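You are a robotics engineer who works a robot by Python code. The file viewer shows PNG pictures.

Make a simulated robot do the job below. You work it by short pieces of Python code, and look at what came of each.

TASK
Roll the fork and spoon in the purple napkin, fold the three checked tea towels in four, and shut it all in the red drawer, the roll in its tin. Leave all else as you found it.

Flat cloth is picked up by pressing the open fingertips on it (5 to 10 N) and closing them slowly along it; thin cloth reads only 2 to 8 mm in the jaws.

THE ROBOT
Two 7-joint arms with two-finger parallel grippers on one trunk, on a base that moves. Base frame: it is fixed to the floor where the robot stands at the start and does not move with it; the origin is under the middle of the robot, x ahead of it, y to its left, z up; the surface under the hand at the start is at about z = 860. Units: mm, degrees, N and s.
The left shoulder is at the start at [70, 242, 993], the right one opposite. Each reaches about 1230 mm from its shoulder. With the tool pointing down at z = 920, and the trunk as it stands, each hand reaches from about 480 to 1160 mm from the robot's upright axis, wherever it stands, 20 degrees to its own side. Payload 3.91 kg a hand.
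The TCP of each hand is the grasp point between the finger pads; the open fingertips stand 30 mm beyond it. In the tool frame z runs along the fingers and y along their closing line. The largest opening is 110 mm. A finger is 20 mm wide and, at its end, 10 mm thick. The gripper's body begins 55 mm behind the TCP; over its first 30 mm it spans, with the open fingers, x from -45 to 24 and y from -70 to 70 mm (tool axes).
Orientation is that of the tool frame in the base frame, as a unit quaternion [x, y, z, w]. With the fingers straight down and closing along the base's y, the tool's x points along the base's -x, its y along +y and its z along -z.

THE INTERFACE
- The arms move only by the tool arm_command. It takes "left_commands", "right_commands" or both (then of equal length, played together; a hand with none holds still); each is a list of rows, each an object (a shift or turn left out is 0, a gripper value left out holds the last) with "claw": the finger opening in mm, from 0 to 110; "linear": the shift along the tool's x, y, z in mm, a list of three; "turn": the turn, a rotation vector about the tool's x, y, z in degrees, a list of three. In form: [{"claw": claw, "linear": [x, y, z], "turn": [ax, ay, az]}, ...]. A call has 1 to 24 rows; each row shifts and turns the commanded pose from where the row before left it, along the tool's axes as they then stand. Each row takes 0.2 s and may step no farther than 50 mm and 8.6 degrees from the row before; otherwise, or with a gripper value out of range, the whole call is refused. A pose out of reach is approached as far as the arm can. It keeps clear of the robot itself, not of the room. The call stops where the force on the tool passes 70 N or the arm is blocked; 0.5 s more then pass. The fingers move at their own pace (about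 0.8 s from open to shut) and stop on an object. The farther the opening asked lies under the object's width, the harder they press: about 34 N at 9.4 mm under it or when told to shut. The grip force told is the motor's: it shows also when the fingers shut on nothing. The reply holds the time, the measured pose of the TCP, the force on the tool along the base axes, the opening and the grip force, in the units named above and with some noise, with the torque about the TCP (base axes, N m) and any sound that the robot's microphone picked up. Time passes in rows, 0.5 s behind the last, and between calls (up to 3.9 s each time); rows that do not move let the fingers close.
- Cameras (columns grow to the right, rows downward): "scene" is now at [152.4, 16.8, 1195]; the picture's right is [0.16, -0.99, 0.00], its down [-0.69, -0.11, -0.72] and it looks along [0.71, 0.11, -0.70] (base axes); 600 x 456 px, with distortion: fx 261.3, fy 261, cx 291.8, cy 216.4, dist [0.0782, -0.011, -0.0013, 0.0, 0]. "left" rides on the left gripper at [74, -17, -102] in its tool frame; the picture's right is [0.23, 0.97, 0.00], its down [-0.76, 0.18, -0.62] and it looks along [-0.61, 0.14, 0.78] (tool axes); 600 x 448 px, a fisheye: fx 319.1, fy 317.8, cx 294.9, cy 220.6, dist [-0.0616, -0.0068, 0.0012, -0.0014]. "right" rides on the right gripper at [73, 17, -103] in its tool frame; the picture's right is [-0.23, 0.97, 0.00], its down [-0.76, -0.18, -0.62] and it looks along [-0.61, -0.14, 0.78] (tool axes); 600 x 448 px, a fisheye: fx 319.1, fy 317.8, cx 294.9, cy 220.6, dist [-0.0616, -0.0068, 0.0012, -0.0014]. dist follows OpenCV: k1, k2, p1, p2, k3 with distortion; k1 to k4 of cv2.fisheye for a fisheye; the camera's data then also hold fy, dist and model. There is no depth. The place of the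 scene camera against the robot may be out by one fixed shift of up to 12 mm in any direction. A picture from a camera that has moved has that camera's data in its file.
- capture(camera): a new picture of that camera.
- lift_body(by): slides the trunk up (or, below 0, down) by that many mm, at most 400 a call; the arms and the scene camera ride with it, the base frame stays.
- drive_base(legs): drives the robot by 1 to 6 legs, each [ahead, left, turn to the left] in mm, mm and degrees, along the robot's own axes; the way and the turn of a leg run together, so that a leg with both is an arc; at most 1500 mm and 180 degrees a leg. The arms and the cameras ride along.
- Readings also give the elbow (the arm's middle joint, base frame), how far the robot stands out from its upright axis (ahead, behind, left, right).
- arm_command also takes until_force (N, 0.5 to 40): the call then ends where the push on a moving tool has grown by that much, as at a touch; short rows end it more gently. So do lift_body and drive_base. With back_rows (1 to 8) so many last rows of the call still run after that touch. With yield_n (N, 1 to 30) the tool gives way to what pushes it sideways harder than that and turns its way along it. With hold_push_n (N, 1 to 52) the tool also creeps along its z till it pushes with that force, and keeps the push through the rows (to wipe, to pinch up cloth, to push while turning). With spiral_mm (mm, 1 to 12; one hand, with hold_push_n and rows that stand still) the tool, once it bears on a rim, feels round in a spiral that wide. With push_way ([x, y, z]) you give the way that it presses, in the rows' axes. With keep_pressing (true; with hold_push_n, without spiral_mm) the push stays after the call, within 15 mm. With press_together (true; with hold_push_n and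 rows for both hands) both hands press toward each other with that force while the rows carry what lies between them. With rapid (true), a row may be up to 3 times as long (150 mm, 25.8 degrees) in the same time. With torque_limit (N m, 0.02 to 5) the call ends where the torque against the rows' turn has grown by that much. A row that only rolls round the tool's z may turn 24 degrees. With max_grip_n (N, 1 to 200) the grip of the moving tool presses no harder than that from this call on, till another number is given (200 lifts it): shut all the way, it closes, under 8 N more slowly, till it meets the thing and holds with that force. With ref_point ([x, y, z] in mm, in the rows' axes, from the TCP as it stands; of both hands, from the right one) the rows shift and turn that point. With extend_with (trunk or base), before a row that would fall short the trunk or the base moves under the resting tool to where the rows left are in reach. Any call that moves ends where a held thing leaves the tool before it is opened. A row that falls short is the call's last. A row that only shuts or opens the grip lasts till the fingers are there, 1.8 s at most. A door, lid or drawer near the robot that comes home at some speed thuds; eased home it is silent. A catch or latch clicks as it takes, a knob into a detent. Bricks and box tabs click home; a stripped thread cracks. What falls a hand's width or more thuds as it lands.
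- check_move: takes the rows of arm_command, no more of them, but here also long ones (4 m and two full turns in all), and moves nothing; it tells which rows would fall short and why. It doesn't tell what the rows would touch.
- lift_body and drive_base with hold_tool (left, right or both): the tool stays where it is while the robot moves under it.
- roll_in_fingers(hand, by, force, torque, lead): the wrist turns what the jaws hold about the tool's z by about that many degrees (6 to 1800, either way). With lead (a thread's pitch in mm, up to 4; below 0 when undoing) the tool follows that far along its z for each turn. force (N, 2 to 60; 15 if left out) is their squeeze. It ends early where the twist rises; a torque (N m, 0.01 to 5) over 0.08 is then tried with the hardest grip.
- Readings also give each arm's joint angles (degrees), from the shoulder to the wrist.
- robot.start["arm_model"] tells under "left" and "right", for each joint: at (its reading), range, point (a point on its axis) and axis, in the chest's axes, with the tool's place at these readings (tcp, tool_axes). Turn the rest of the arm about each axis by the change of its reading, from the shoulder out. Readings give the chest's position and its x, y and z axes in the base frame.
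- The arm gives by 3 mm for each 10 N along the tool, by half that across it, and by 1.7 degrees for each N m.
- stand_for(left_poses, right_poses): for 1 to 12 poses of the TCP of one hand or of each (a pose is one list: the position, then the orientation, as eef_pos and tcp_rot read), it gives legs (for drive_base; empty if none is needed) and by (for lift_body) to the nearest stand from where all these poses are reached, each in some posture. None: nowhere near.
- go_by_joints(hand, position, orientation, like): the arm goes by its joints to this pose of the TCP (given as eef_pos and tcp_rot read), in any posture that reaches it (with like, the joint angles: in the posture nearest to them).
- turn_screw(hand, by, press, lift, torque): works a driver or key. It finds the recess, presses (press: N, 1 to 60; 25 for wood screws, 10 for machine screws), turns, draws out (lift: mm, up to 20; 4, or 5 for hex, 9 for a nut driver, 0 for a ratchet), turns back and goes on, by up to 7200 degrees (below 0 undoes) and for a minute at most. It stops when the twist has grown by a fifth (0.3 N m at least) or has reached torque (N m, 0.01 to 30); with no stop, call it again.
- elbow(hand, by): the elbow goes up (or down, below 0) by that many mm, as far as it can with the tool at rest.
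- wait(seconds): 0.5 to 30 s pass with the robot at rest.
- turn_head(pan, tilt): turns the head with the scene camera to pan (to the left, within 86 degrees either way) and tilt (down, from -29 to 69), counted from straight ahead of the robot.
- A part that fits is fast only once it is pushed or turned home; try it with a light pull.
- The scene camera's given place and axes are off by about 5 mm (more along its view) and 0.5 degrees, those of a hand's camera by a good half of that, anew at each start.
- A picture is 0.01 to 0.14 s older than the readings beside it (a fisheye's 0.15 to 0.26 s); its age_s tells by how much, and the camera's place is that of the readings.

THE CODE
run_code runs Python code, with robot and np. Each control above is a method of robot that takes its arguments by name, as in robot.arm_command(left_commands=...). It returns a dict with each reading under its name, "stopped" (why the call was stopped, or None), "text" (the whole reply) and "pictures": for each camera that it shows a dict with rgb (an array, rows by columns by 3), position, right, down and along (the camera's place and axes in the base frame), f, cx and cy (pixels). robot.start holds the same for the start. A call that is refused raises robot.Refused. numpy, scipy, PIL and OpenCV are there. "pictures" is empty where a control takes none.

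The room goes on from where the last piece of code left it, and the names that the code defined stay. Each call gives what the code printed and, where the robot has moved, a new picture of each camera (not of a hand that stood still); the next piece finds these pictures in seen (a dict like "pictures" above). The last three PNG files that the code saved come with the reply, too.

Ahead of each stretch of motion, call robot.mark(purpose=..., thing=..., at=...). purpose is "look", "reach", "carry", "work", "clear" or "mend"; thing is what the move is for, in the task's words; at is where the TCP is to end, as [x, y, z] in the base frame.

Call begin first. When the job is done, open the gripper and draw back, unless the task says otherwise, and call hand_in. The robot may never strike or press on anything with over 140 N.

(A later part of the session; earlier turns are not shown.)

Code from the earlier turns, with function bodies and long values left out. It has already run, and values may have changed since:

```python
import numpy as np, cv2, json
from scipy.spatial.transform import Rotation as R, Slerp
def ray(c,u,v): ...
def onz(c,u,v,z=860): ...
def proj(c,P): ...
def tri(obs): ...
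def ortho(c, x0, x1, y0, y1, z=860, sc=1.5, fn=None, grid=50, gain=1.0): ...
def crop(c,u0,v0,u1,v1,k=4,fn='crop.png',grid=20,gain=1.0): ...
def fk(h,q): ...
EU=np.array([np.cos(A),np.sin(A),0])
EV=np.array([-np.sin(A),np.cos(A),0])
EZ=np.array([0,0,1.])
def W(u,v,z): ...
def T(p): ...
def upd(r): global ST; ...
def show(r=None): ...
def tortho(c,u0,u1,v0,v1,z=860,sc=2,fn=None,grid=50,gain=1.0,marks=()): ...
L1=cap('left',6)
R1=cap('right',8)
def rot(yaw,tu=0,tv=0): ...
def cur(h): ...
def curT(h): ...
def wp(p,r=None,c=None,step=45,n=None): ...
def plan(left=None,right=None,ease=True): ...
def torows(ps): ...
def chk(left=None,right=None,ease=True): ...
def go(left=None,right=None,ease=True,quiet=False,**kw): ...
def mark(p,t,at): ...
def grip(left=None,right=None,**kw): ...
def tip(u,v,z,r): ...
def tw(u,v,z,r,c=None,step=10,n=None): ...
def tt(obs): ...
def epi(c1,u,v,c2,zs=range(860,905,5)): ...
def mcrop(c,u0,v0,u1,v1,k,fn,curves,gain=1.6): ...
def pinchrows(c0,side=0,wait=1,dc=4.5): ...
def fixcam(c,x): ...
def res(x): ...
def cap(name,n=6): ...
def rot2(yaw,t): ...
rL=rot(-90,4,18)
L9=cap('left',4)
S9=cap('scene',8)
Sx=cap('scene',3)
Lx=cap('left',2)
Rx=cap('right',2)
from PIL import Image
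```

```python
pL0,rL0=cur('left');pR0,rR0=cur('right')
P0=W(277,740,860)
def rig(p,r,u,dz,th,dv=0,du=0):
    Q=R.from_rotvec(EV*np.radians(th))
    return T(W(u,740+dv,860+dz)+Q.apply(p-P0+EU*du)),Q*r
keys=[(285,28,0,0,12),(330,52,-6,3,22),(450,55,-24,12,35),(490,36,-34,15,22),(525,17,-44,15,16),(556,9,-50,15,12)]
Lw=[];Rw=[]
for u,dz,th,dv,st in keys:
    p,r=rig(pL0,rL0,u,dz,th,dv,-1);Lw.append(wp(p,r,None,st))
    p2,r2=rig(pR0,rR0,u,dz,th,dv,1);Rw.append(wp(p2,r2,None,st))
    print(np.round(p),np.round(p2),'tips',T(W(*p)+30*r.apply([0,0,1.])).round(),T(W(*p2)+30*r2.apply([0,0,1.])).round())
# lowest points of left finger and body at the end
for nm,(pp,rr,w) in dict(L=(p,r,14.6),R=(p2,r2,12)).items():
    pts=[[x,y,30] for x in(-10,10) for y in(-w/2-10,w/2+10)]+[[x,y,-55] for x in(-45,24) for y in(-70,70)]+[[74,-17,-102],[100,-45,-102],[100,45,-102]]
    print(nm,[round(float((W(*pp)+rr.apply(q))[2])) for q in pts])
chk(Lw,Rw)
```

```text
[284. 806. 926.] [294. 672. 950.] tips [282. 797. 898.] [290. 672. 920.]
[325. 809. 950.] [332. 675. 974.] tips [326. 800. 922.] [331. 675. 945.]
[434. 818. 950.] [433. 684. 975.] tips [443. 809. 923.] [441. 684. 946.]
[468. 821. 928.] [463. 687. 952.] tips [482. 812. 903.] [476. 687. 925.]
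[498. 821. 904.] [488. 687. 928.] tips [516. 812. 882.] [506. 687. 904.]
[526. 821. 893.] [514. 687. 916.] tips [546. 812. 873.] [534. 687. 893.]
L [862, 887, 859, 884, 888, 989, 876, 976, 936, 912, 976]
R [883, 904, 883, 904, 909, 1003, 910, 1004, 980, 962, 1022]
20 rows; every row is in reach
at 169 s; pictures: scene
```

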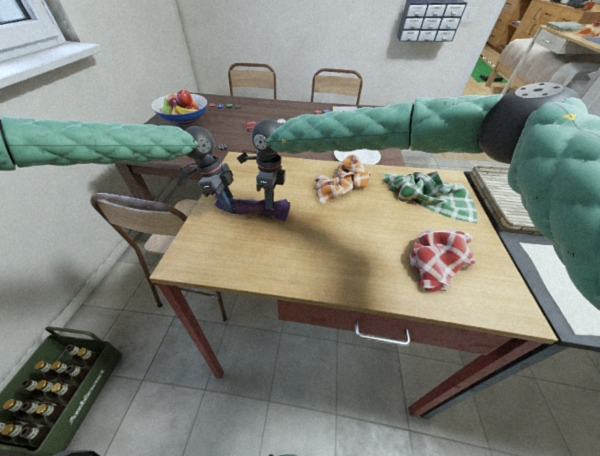

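```python
def rig(p,r,u,dz,th,dv=0,du=0,ph=0):
    Q=R.from_rotvec(EU*np.radians(ph))*R.from_rotvec(EV*np.radians(th))
    P0=W(277,797,860)
    return T(W(u,797+dv,860+dz)+Q.apply(p-P0+EU*du)),Q*r
keys=[(285,28,0,0,0,12),(330,52,-6,3,0,22),(450,55,-24,12,1,35),(490,38,-34,15,2,22),(525,21,-44,15,3,16),(556,13,-50,15,3.5,12)]
Lw=[];Rw=[]
for u,dz,th,dv,ph,st in keys:
    p,r=rig(pL0,rL0,u,dz,th,dv,-1,ph);Lw.append(wp(p,r,None,st))
    p2,r2=rig(pR0,rR0,u,dz,th,dv,1,ph);Rw.append(wp(p2,r2,None,st))
for nm,(pp,rr,w) in dict(L=(p,r,14.6),R=(p2,r2,12)).items():
    pts=[[x,y,30] for x in(-10,10) for y in(-w/2-10,w/2+10)]+[[x,y,-55] for x in(-45,24) for y in(-70,70)]
    print(nm,[round(float((W(*pp)+rr.apply(q))[2])) for q in pts])
mark('carry','napkin roll',p)
r=go(Lw,Rw)
Sx=cap('scene',3); Lx=cap('left',2); Rx=cap('right',2)
crop(Sx,190,110,350,210,6,'s.png')
```

```text
L [866, 891, 864, 888, 891, 991, 883, 983]
R [878, 900, 880, 901, 903, 996, 907, 1001]
left T [527.7 825.4 897.6] w 8.0 g 32.7 F [-1.8, -4.0, -2.4] q [85, 50, -104, 84, 65, -28, -50]
right T [513.4 686.4 910.5] w 3.0 g 8.6 F [1.7, 4.2, 1.9] q [94, 0, -118, 68, -123, 52, 2]
at 173 s; pictures: scene, right, left, s.png
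```

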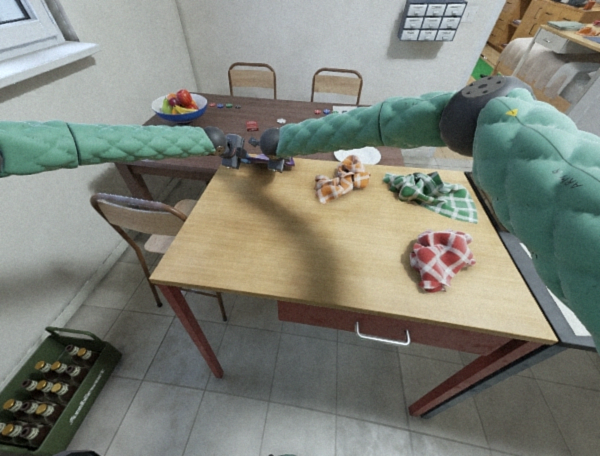

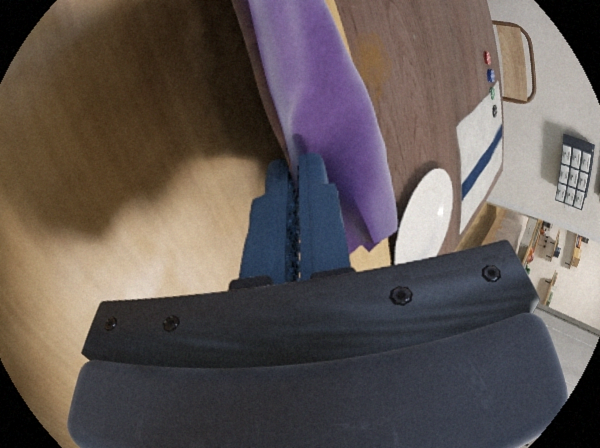

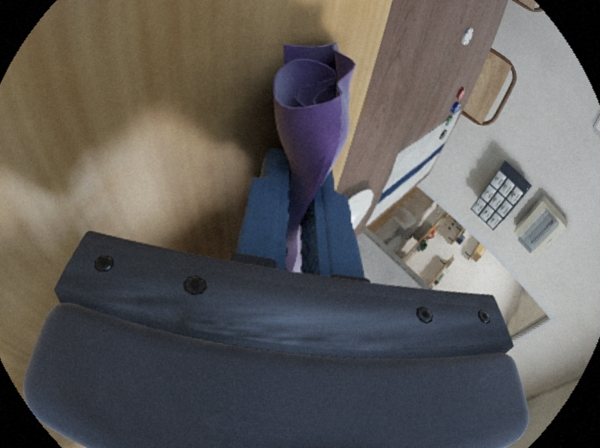

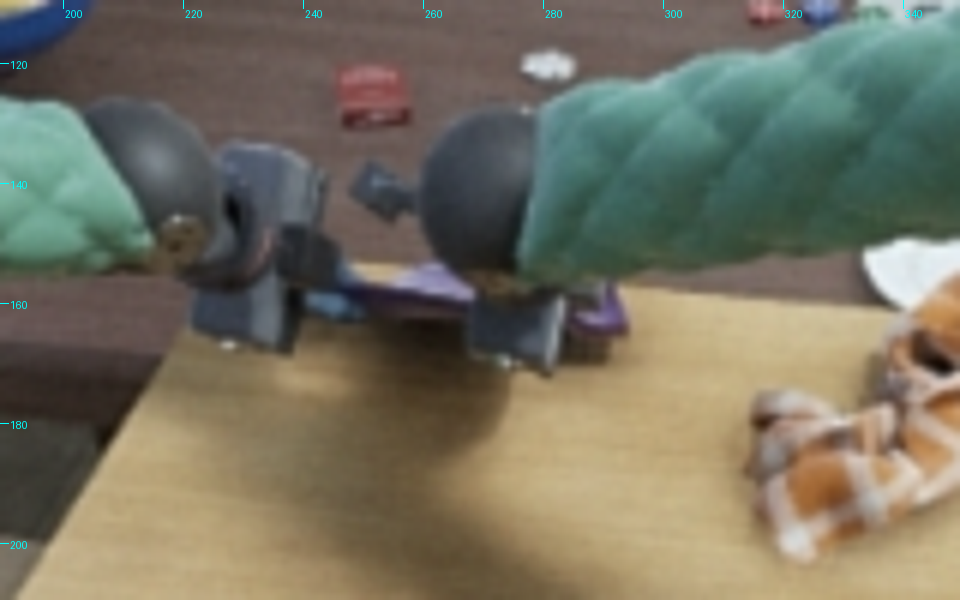

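```python
crop(Lx,230,20,400,200,6,'l.png',gain=1.8);crop(Rx,210,0,430,280,4,'r.png',gain=1.5)
```

```text
at 173 s; pictures: l.png, r.png
```

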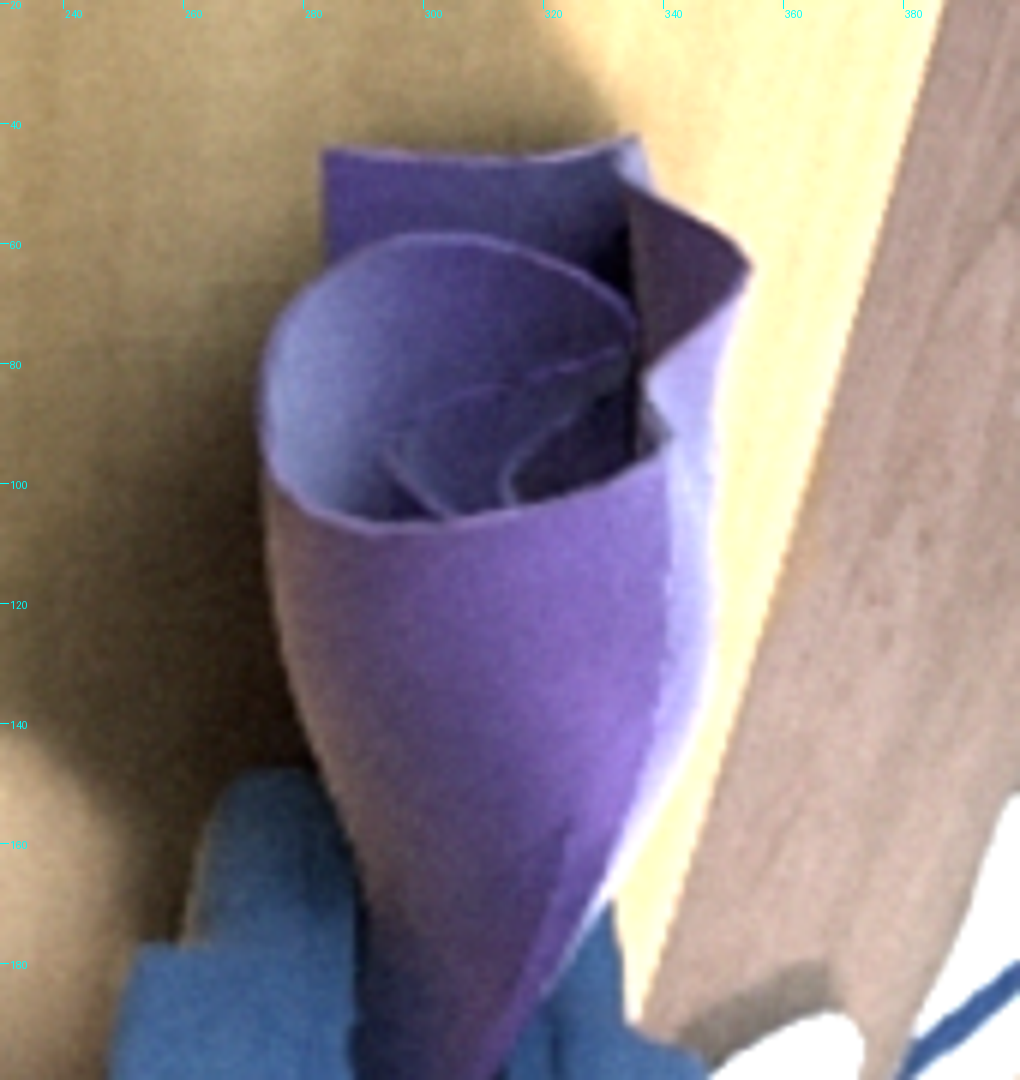

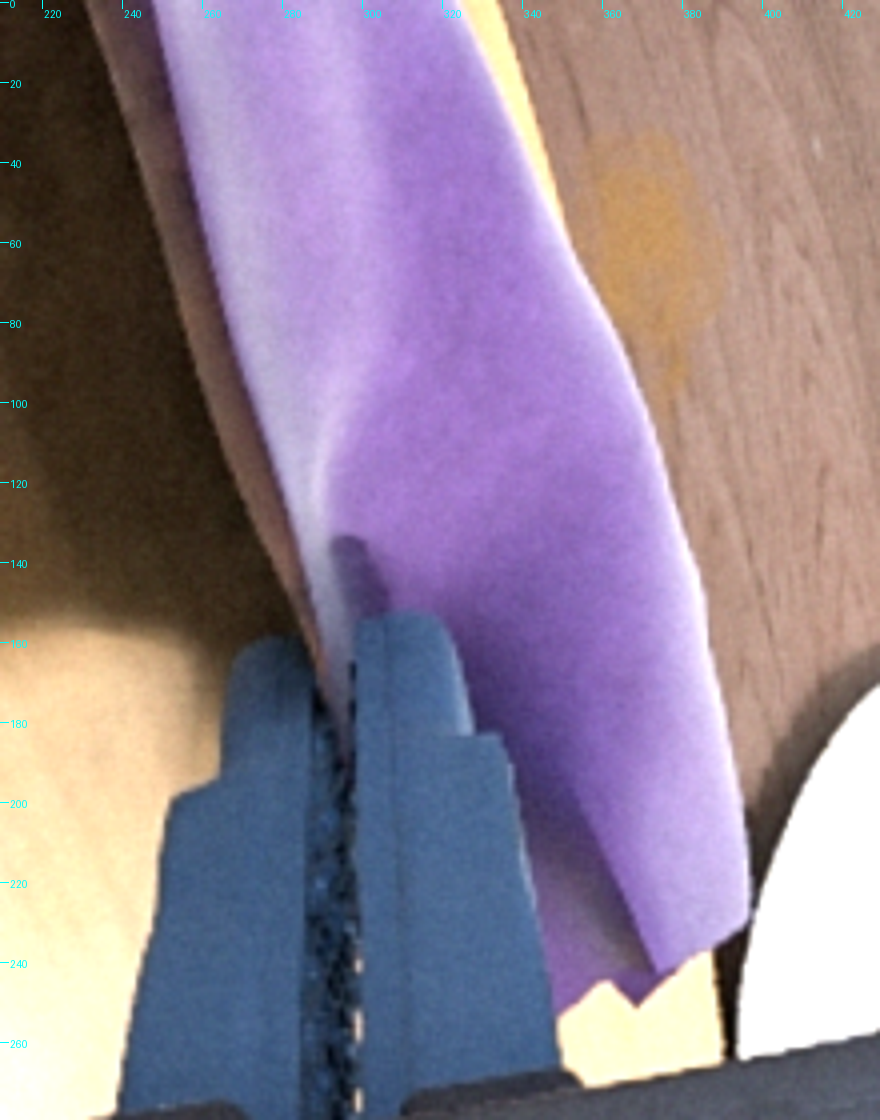

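```python
S2=cap('scene',8)
crop(S2,300,140,490,235,6,'s.png')
crop(S2,390,215,490,305,9,'s2.png')
im=Image.new('RGB',(1200,448));im.paste(Image.fromarray(np.asarray(L1['rgb']).astype(np.uint8)),(0,0));im.paste(Image.fromarray(np.asarray(R1['rgb']).astype(np.uint8)),(600,0));im.save('lr.png')
print(T(R1['position']),T(L1['position']))
```

```text
[ 171.10087395  287.62842511 1346.6       ] [ 160.39952942 1007.49166297 1273.6       ]
at 173 s; pictures: s.png, s2.png, lr.png
```

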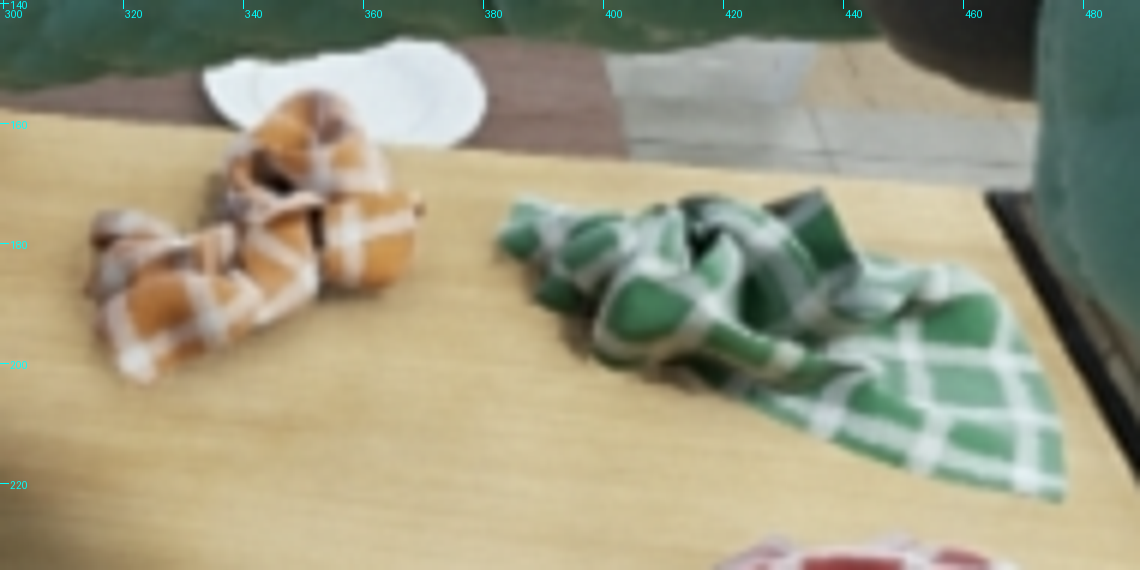

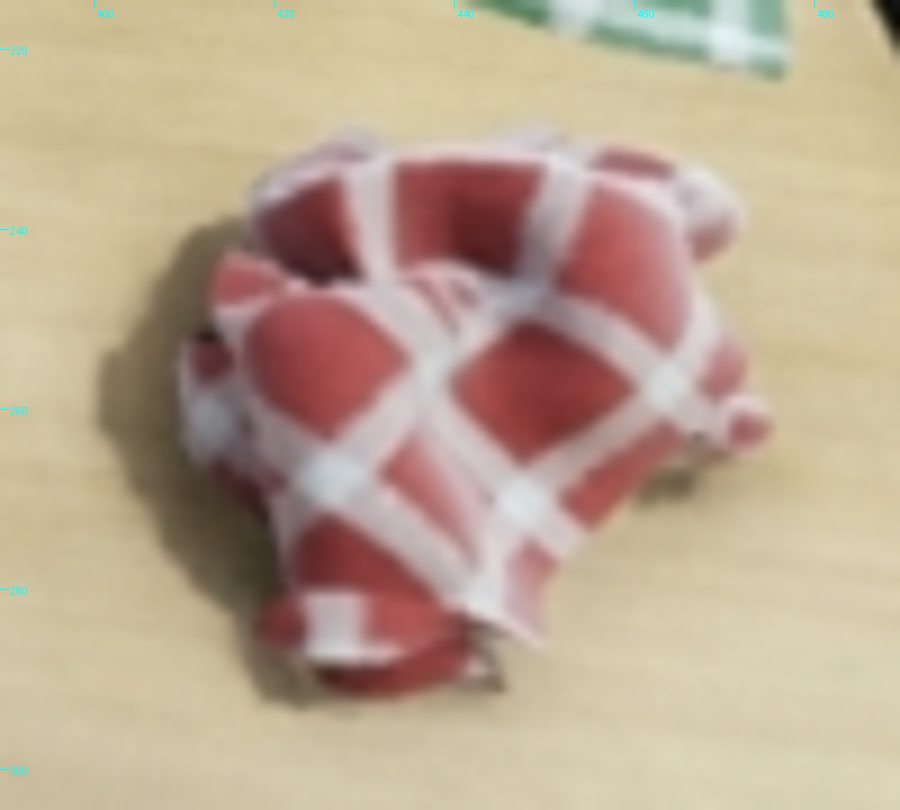

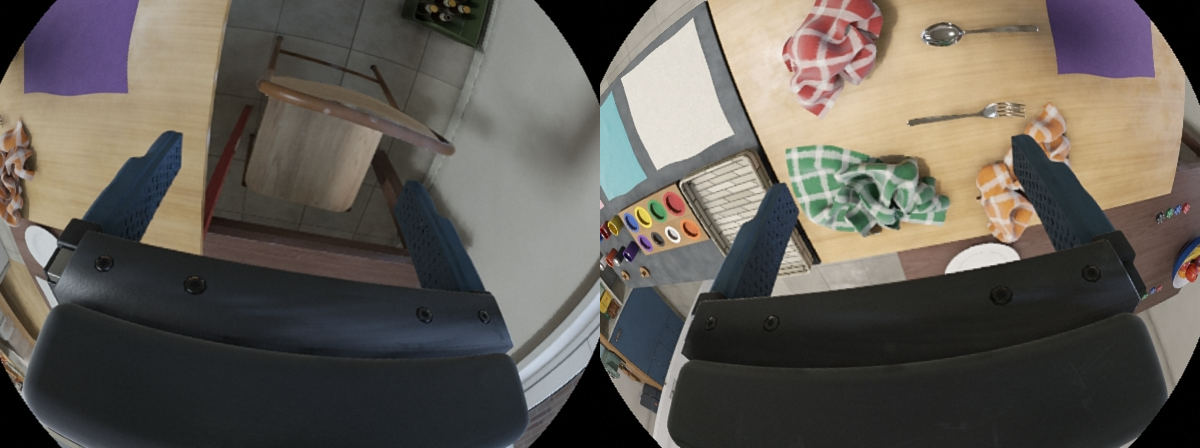

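```python
pL,rL=cur('left');pR,rR=cur('right')
yL=rL.apply([0,1.,0]);yR=rR.apply([0,1.,0])
mark('clear','napkin roll',(330,720,1020))
# right: lay its end down the last 12 mm while opening
pR1=pR-EZ*10-EU*7
pR2=pR1+yR*13; pL2=pL+yL*12
back=lambda d:(-EU*0.8+EZ*0.6)*d
Lw=[wp(T(pL),rL,None,n=1),wp(T(pL2),rL,32,n=3),wp(T(pL2),rL,32,n=1),wp(T(pL2+back(45)),rL,36,n=3),wp(T(pL2+back(90)+EZ*20),rot(-90,-35,10),45,n=3),wp((340,730,1020),rot(-90,0,0),50,n=6)]
Rw=[wp(T(pR1),rR,None,n=1),wp(T(pR2),rR,32,n=3),wp(T(pR2),rR,32,n=1),wp(T(pR2+back(45)),rR,36,n=3),wp(T(pR2+back(90)+EZ*25),rot(-90,-30),45,n=3),wp((450,530,1030),rot(-90,0),50,n=6)]
chk(Lw,Rw,ease=False)
r=go(Lw,Rw,ease=False)
S3=cap('scene',4); L3=cap('left',3); R3=cap('right',3)
crop(R3,100,0,500,300,3,'r.png');crop(L3,100,0,600,300,3,'l.png');crop(S3,200,120,380,220,6,'s.png')
```

```text
17 rows; every row is in reach
left T [ 340.6  728.2 1020.8] w 50.9 g 0.0 F [0.0, 0.0, -0.5] q [99, 48, -105, 101, 95, -80, -37]
right T [ 449.8  530.  1030.1] w 50.9 g 0.0 F [-0.6, 0.2, 0.3] q [99, 14, -106, 72, -78, 80, -34]
at 178 s; pictures: scene, right, left, r.png, l.png, s.png
```

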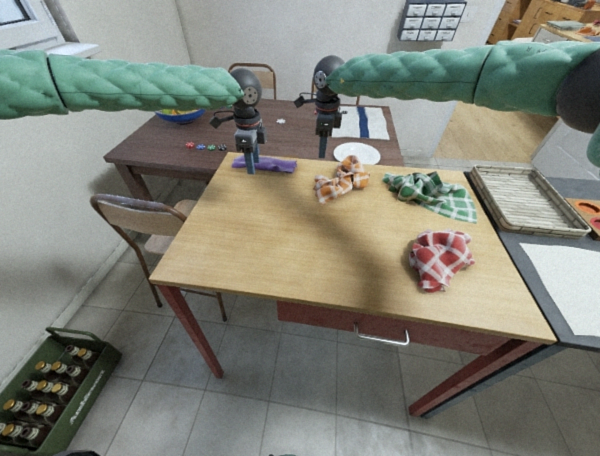

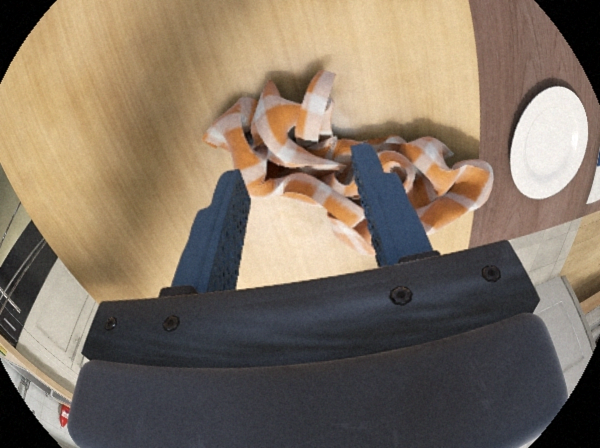

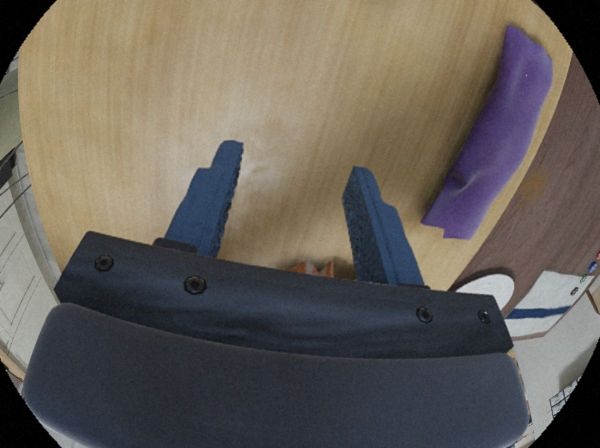

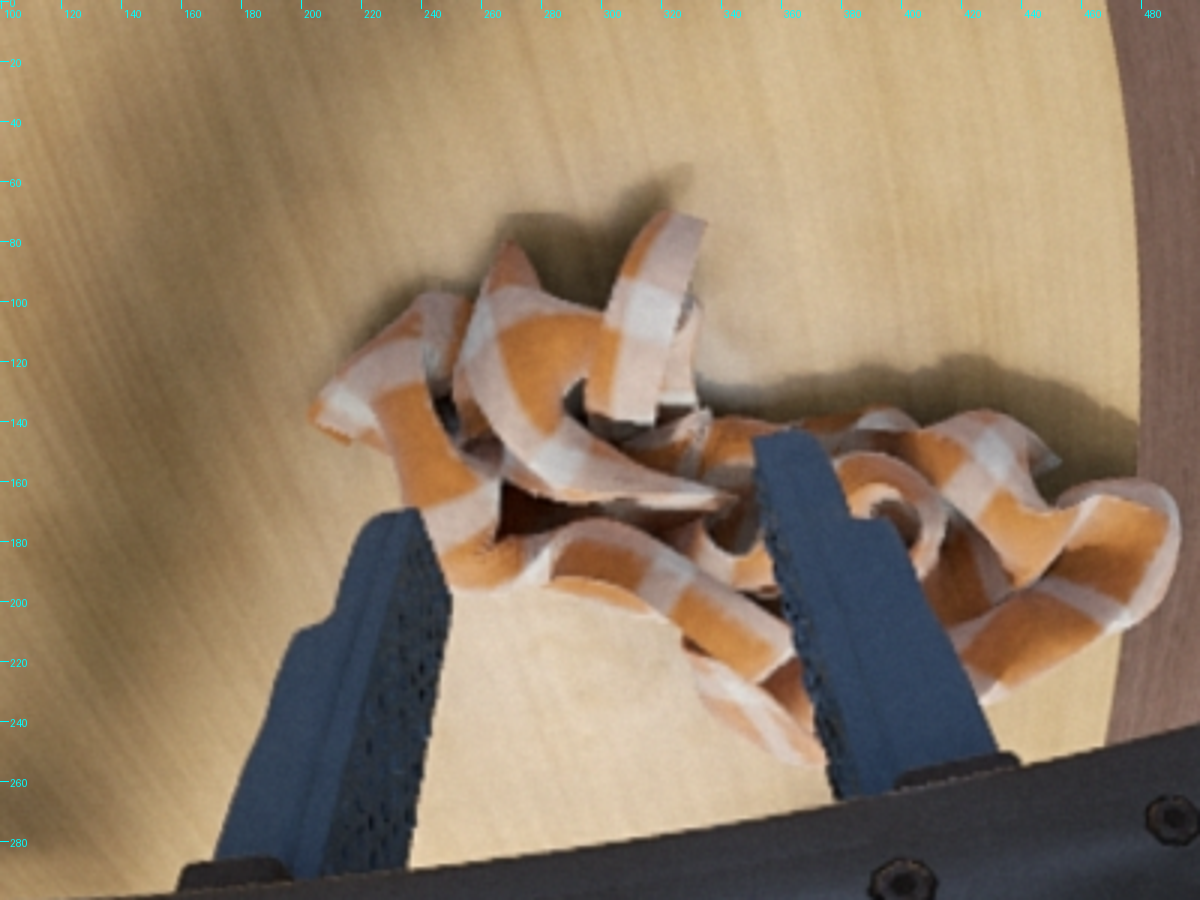

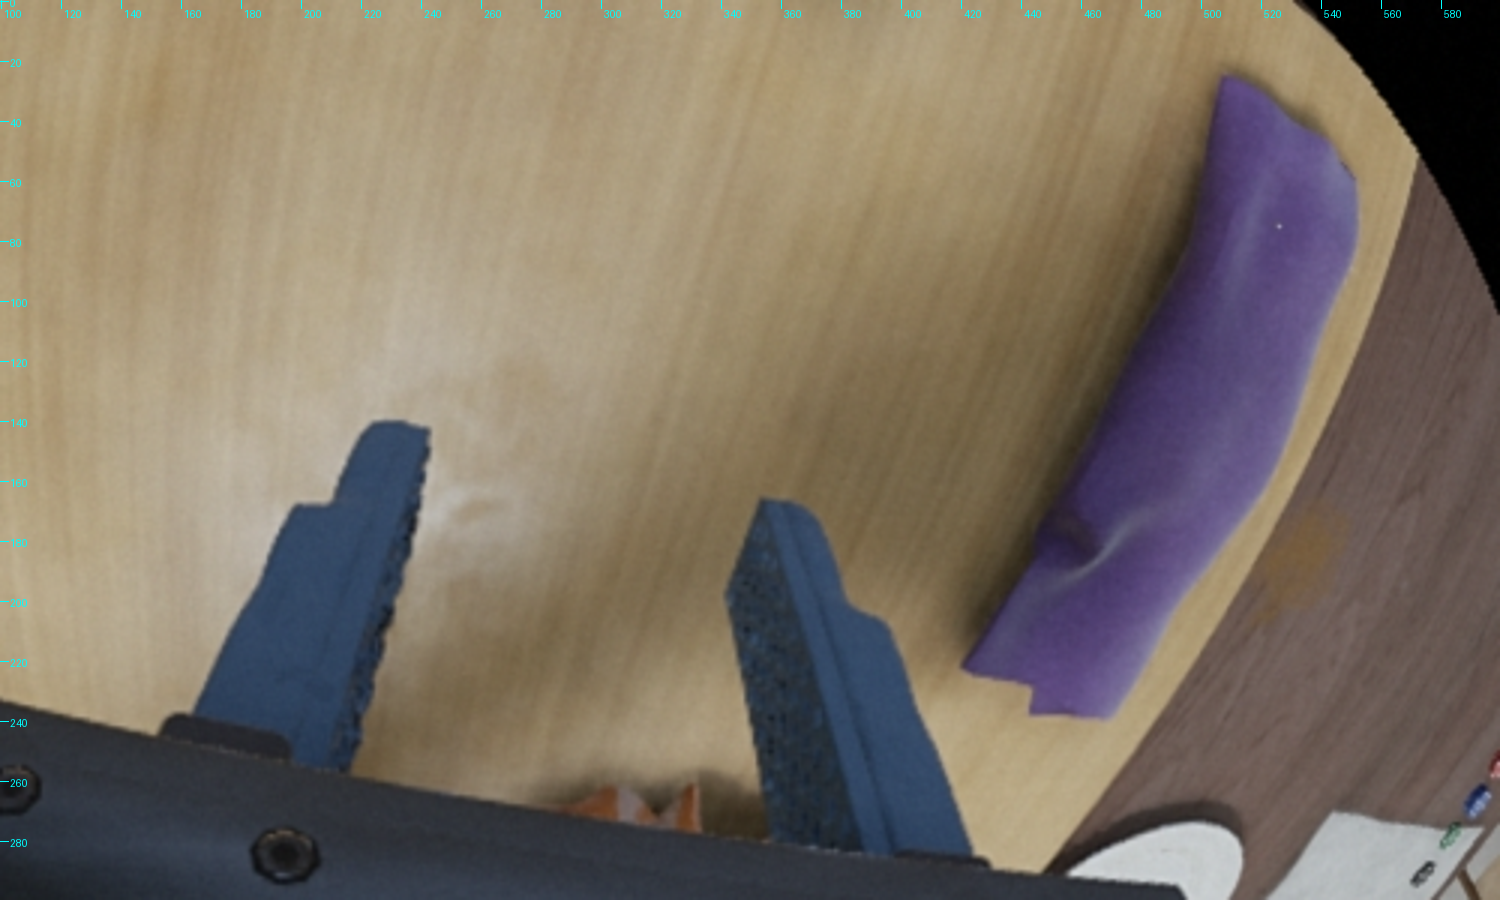

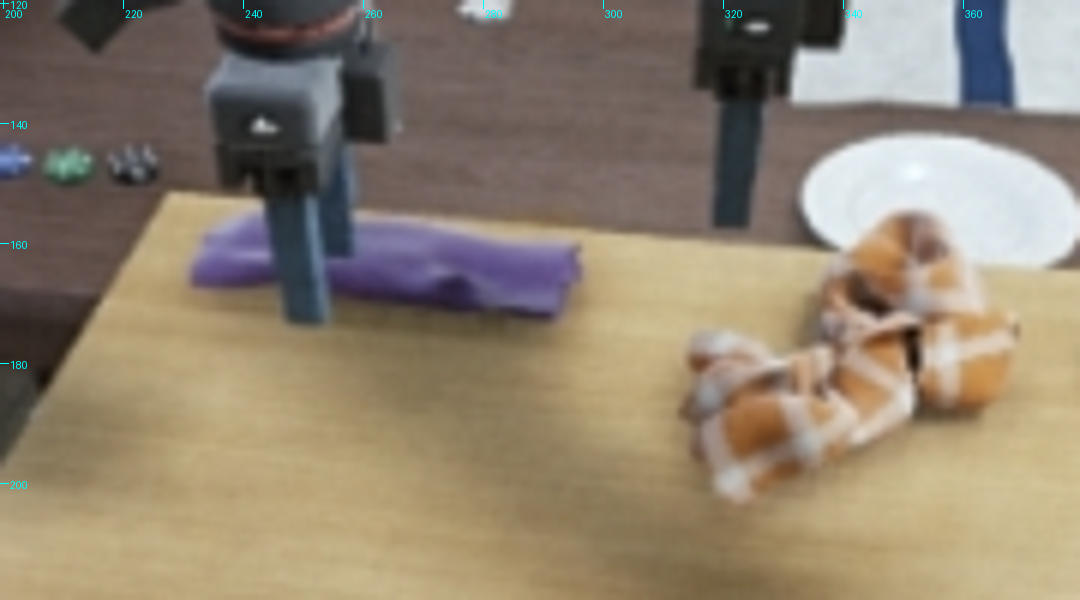

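```python
R3=cap('right',10)
crop(R3,190,55,370,215,7,'r.png',grid=10);crop(R3,320,120,500,265,7,'r2.png',grid=10);crop(R1,360,90,490,250,7,'r1.png',grid=10)
```

```text
at 178 s; pictures: r.png, r2.png, r1.png
```

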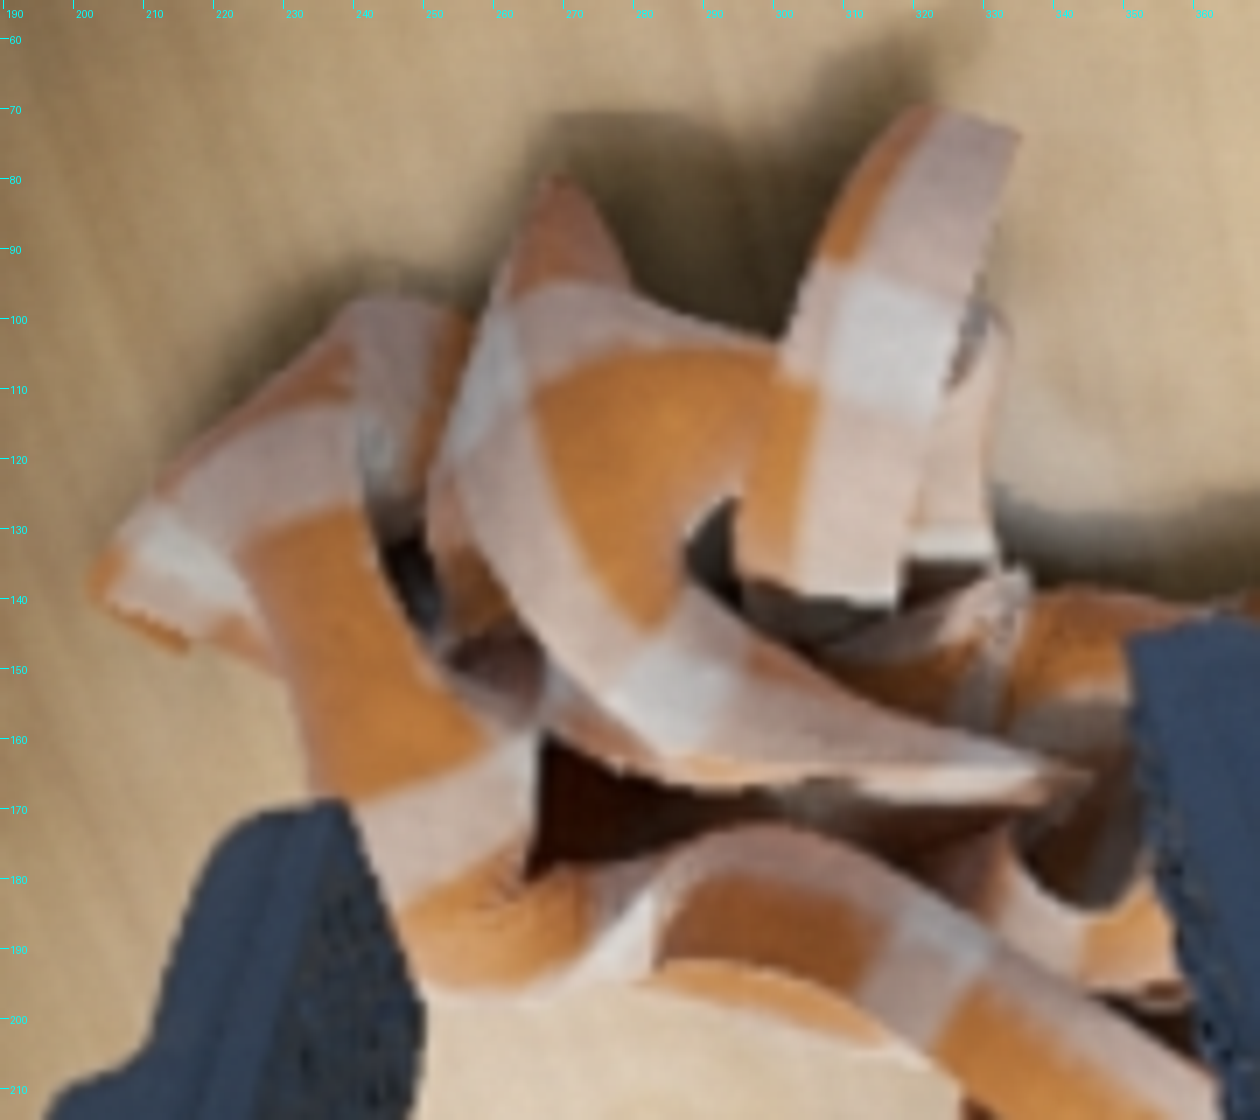

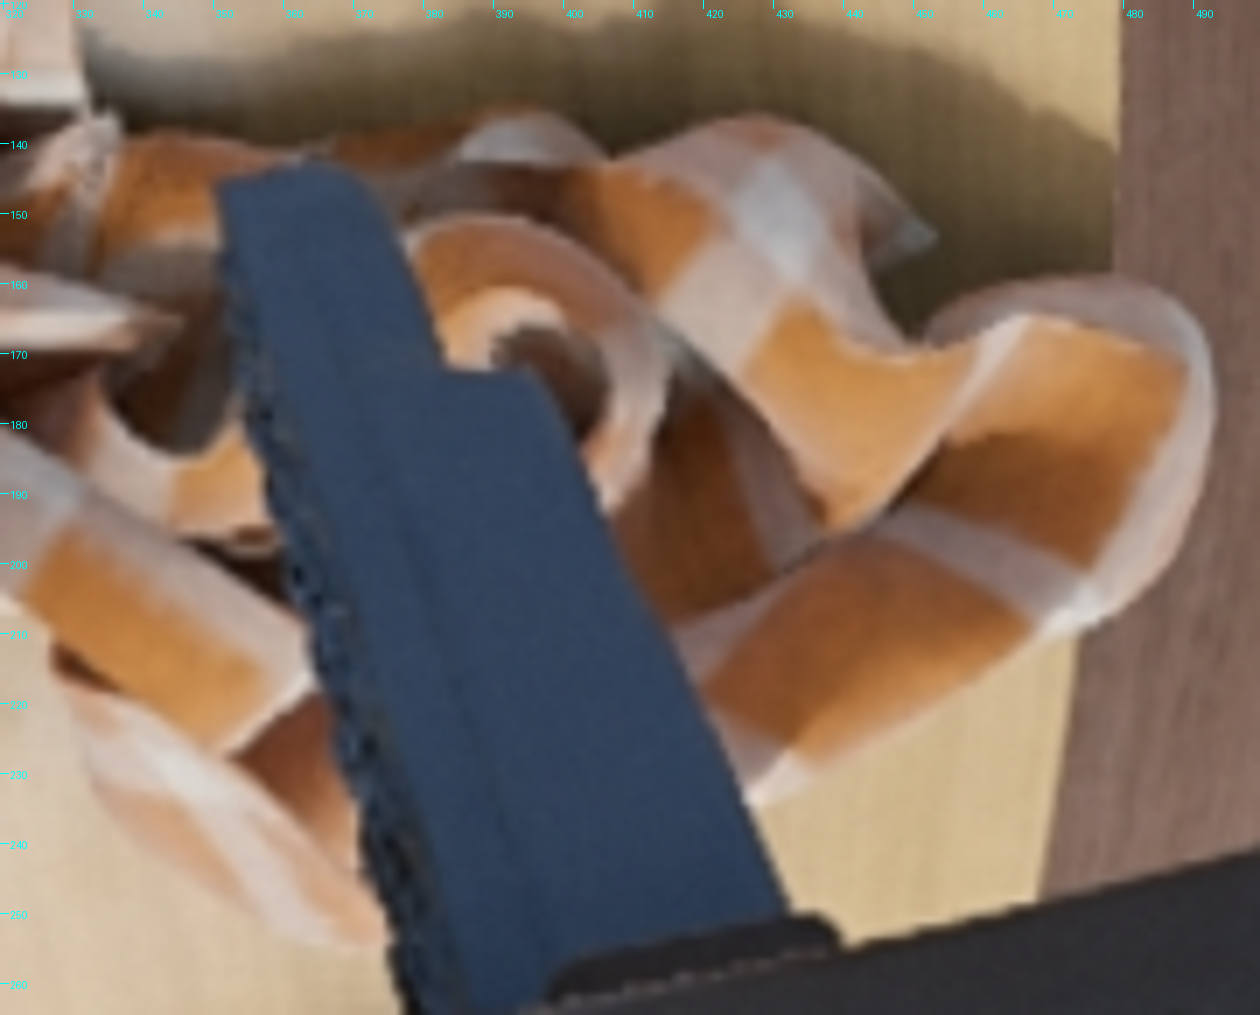

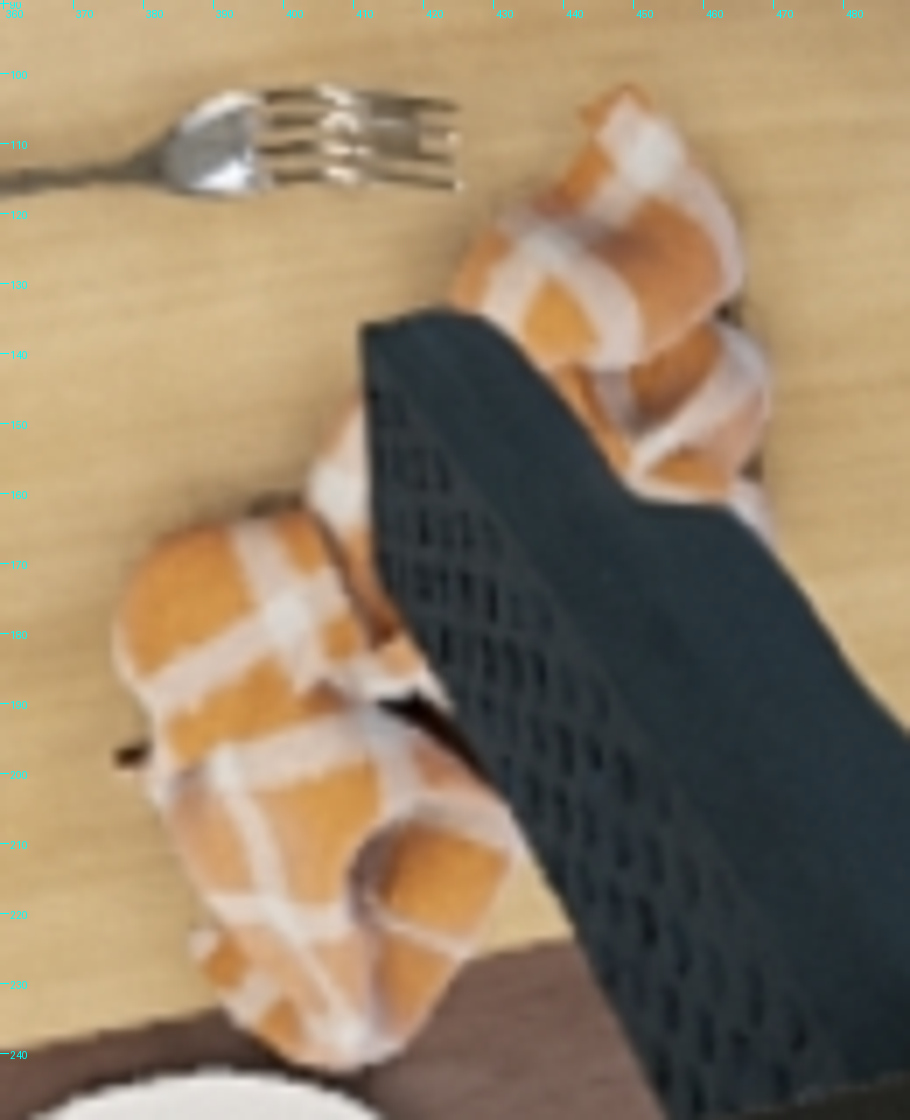

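```python
crop(S3,305,165,350,210,20,'s.png',grid=5);crop(R1,175,135,360,245,7,'r1.png',grid=10)
for nm,a in dict(cross=[(R3,216,134),(R1,452,111.5),(S3,322,199.5)],tip=[(R3,216,147),(R1,443,106)],bend=[(R3,203,138),(R1,449,102)],cross2=[(R3,262,166),(R1,436,125),(S3,333.5,193)],loop=[(R3,335,73),(L3,331,261)]).items():
    print(nm,tt(a))
```

```text
cross (array([369.9, 513. , 867.5]), array([0.6, 1.5, 1.5]))
tip (array([361.9, 498.9, 860.5]), array([1.8, 1.8]))
bend (array([354.1, 511.5, 861.8]), array([0.7, 0.7]))
cross2 (array([397.8, 476.2, 874.2]), array([6.9, 8.8, 2.6]))
loop (array([466.4, 523.8, 827.2]), array([24.9, 24.9]))
at 178 s; pictures: s.png, r1.png
```

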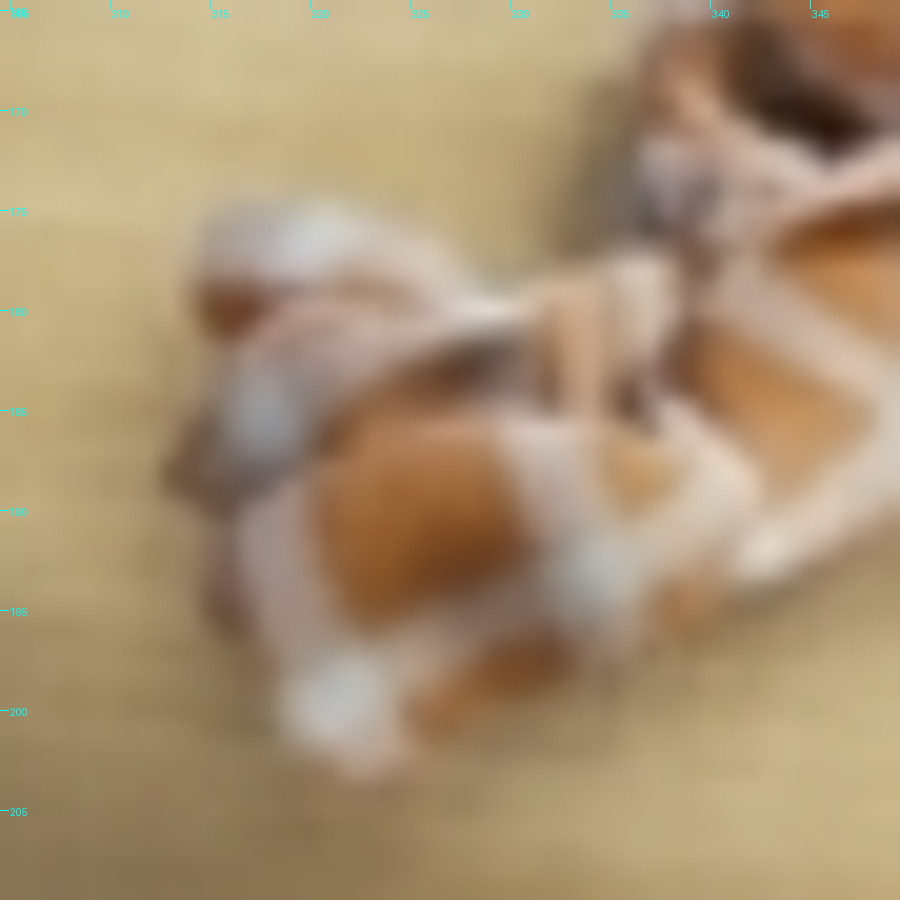

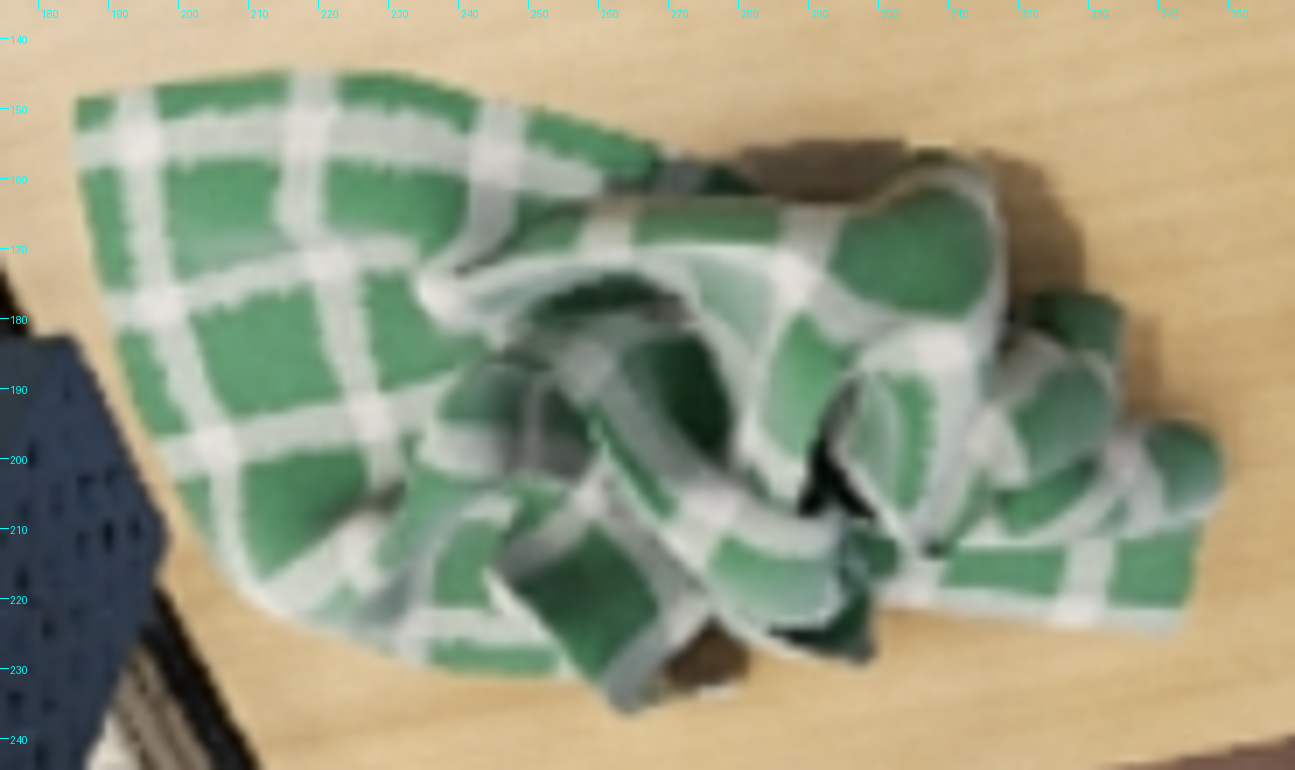

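```python
for h in('left','right'): print(h,[j['range'] for j in robot.start['arm_model'][h]['joints']] if 'joints' in robot.start['arm_model'][h] else robot.start['arm_model'][h].keys())
def point(az,dn,roll=0):
    """tool z at azimuth az (0=+u, 90=+v), dn degrees below level; roll 0: camera on top, jaws close level"""
    z=np.cos(np.radians(dn))*(np.cos(np.radians(az))*EU+np.sin(np.radians(az))*EV)-np.sin(np.radians(dn))*EZ
    x=np.sin(np.radians(dn))*(np.cos(np.radians(az))*EU+np.sin(np.radians(az))*EV)+np.cos(np.radians(dn))*EZ
    return R.from_matrix(np.c_[x,np.cross(z,x),z])*R.from_rotvec([0,0,np.radians(roll)])
print((point(90,90).inv()*rot(-90)).magnitude())
Lw=[wp((345,670,1020),rot(-70),50,n=3),wp((366,530,965),rot(-12),48,n=7),wp((370,510,925),rot(0),48,n=2),wp((370,510,891),rot(0),48,n=3)]
Rw=[wp((330,380,1110),point(80,55),60,n=6),wp((150,330,1230),point(60,5),70,n=9)]
chk(Lw,Rw,ease=False)
```

```text
left dict_keys(['at', 'range', 'point', 'axis', 'slides', 'tcp', 'tool_axes'])
right dict_keys(['at', 'range', 'point', 'axis', 'slides', 'tcp', 'tool_axes'])
6.123233995736767e-17
20 rows; every row is in reach
at 178 s; pictures: scene
```

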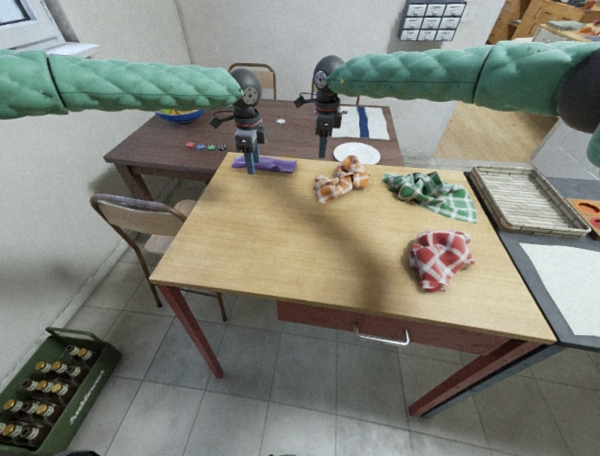

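```python
print(robot.start['arm_model']['left']['range'],robot.start['arm_model']['right']['range'])
mark('reach','orange tea towel',(370,510,891))
r=go(Lw,Rw,ease=False)
Lx=cap('left',3);crop(Lx,150,40,450,290,4,'l.png')
```

```text
[[-66.0, 170.0], [-23.0, 147.0], [-147.0, 147.0], [2.0, 144.0], [-164.0, 164.0], [-115.0, 115.0], [-172.0, 172.0]] [[-66.0, 170.0], [-23.0, 147.0], [-147.0, 147.0], [2.0, 144.0], [-164.0, 164.0], [-115.0, 115.0], [-172.0, 172.0]]
left T [370.5 510.9 890.1] w 48.1 g 0.0 F [0.0, -0.1, -0.2] q [91, 25, -108, 88, 91, -72, 63]
right T [ 149.8  327.9 1230.3] w 69.2 g 0.0 F [0.1, 0.1, 0.5] q [81, 72, -79, 138, -122, 11, 31]
at 183 s; pictures: scene, right, left, l.png
```

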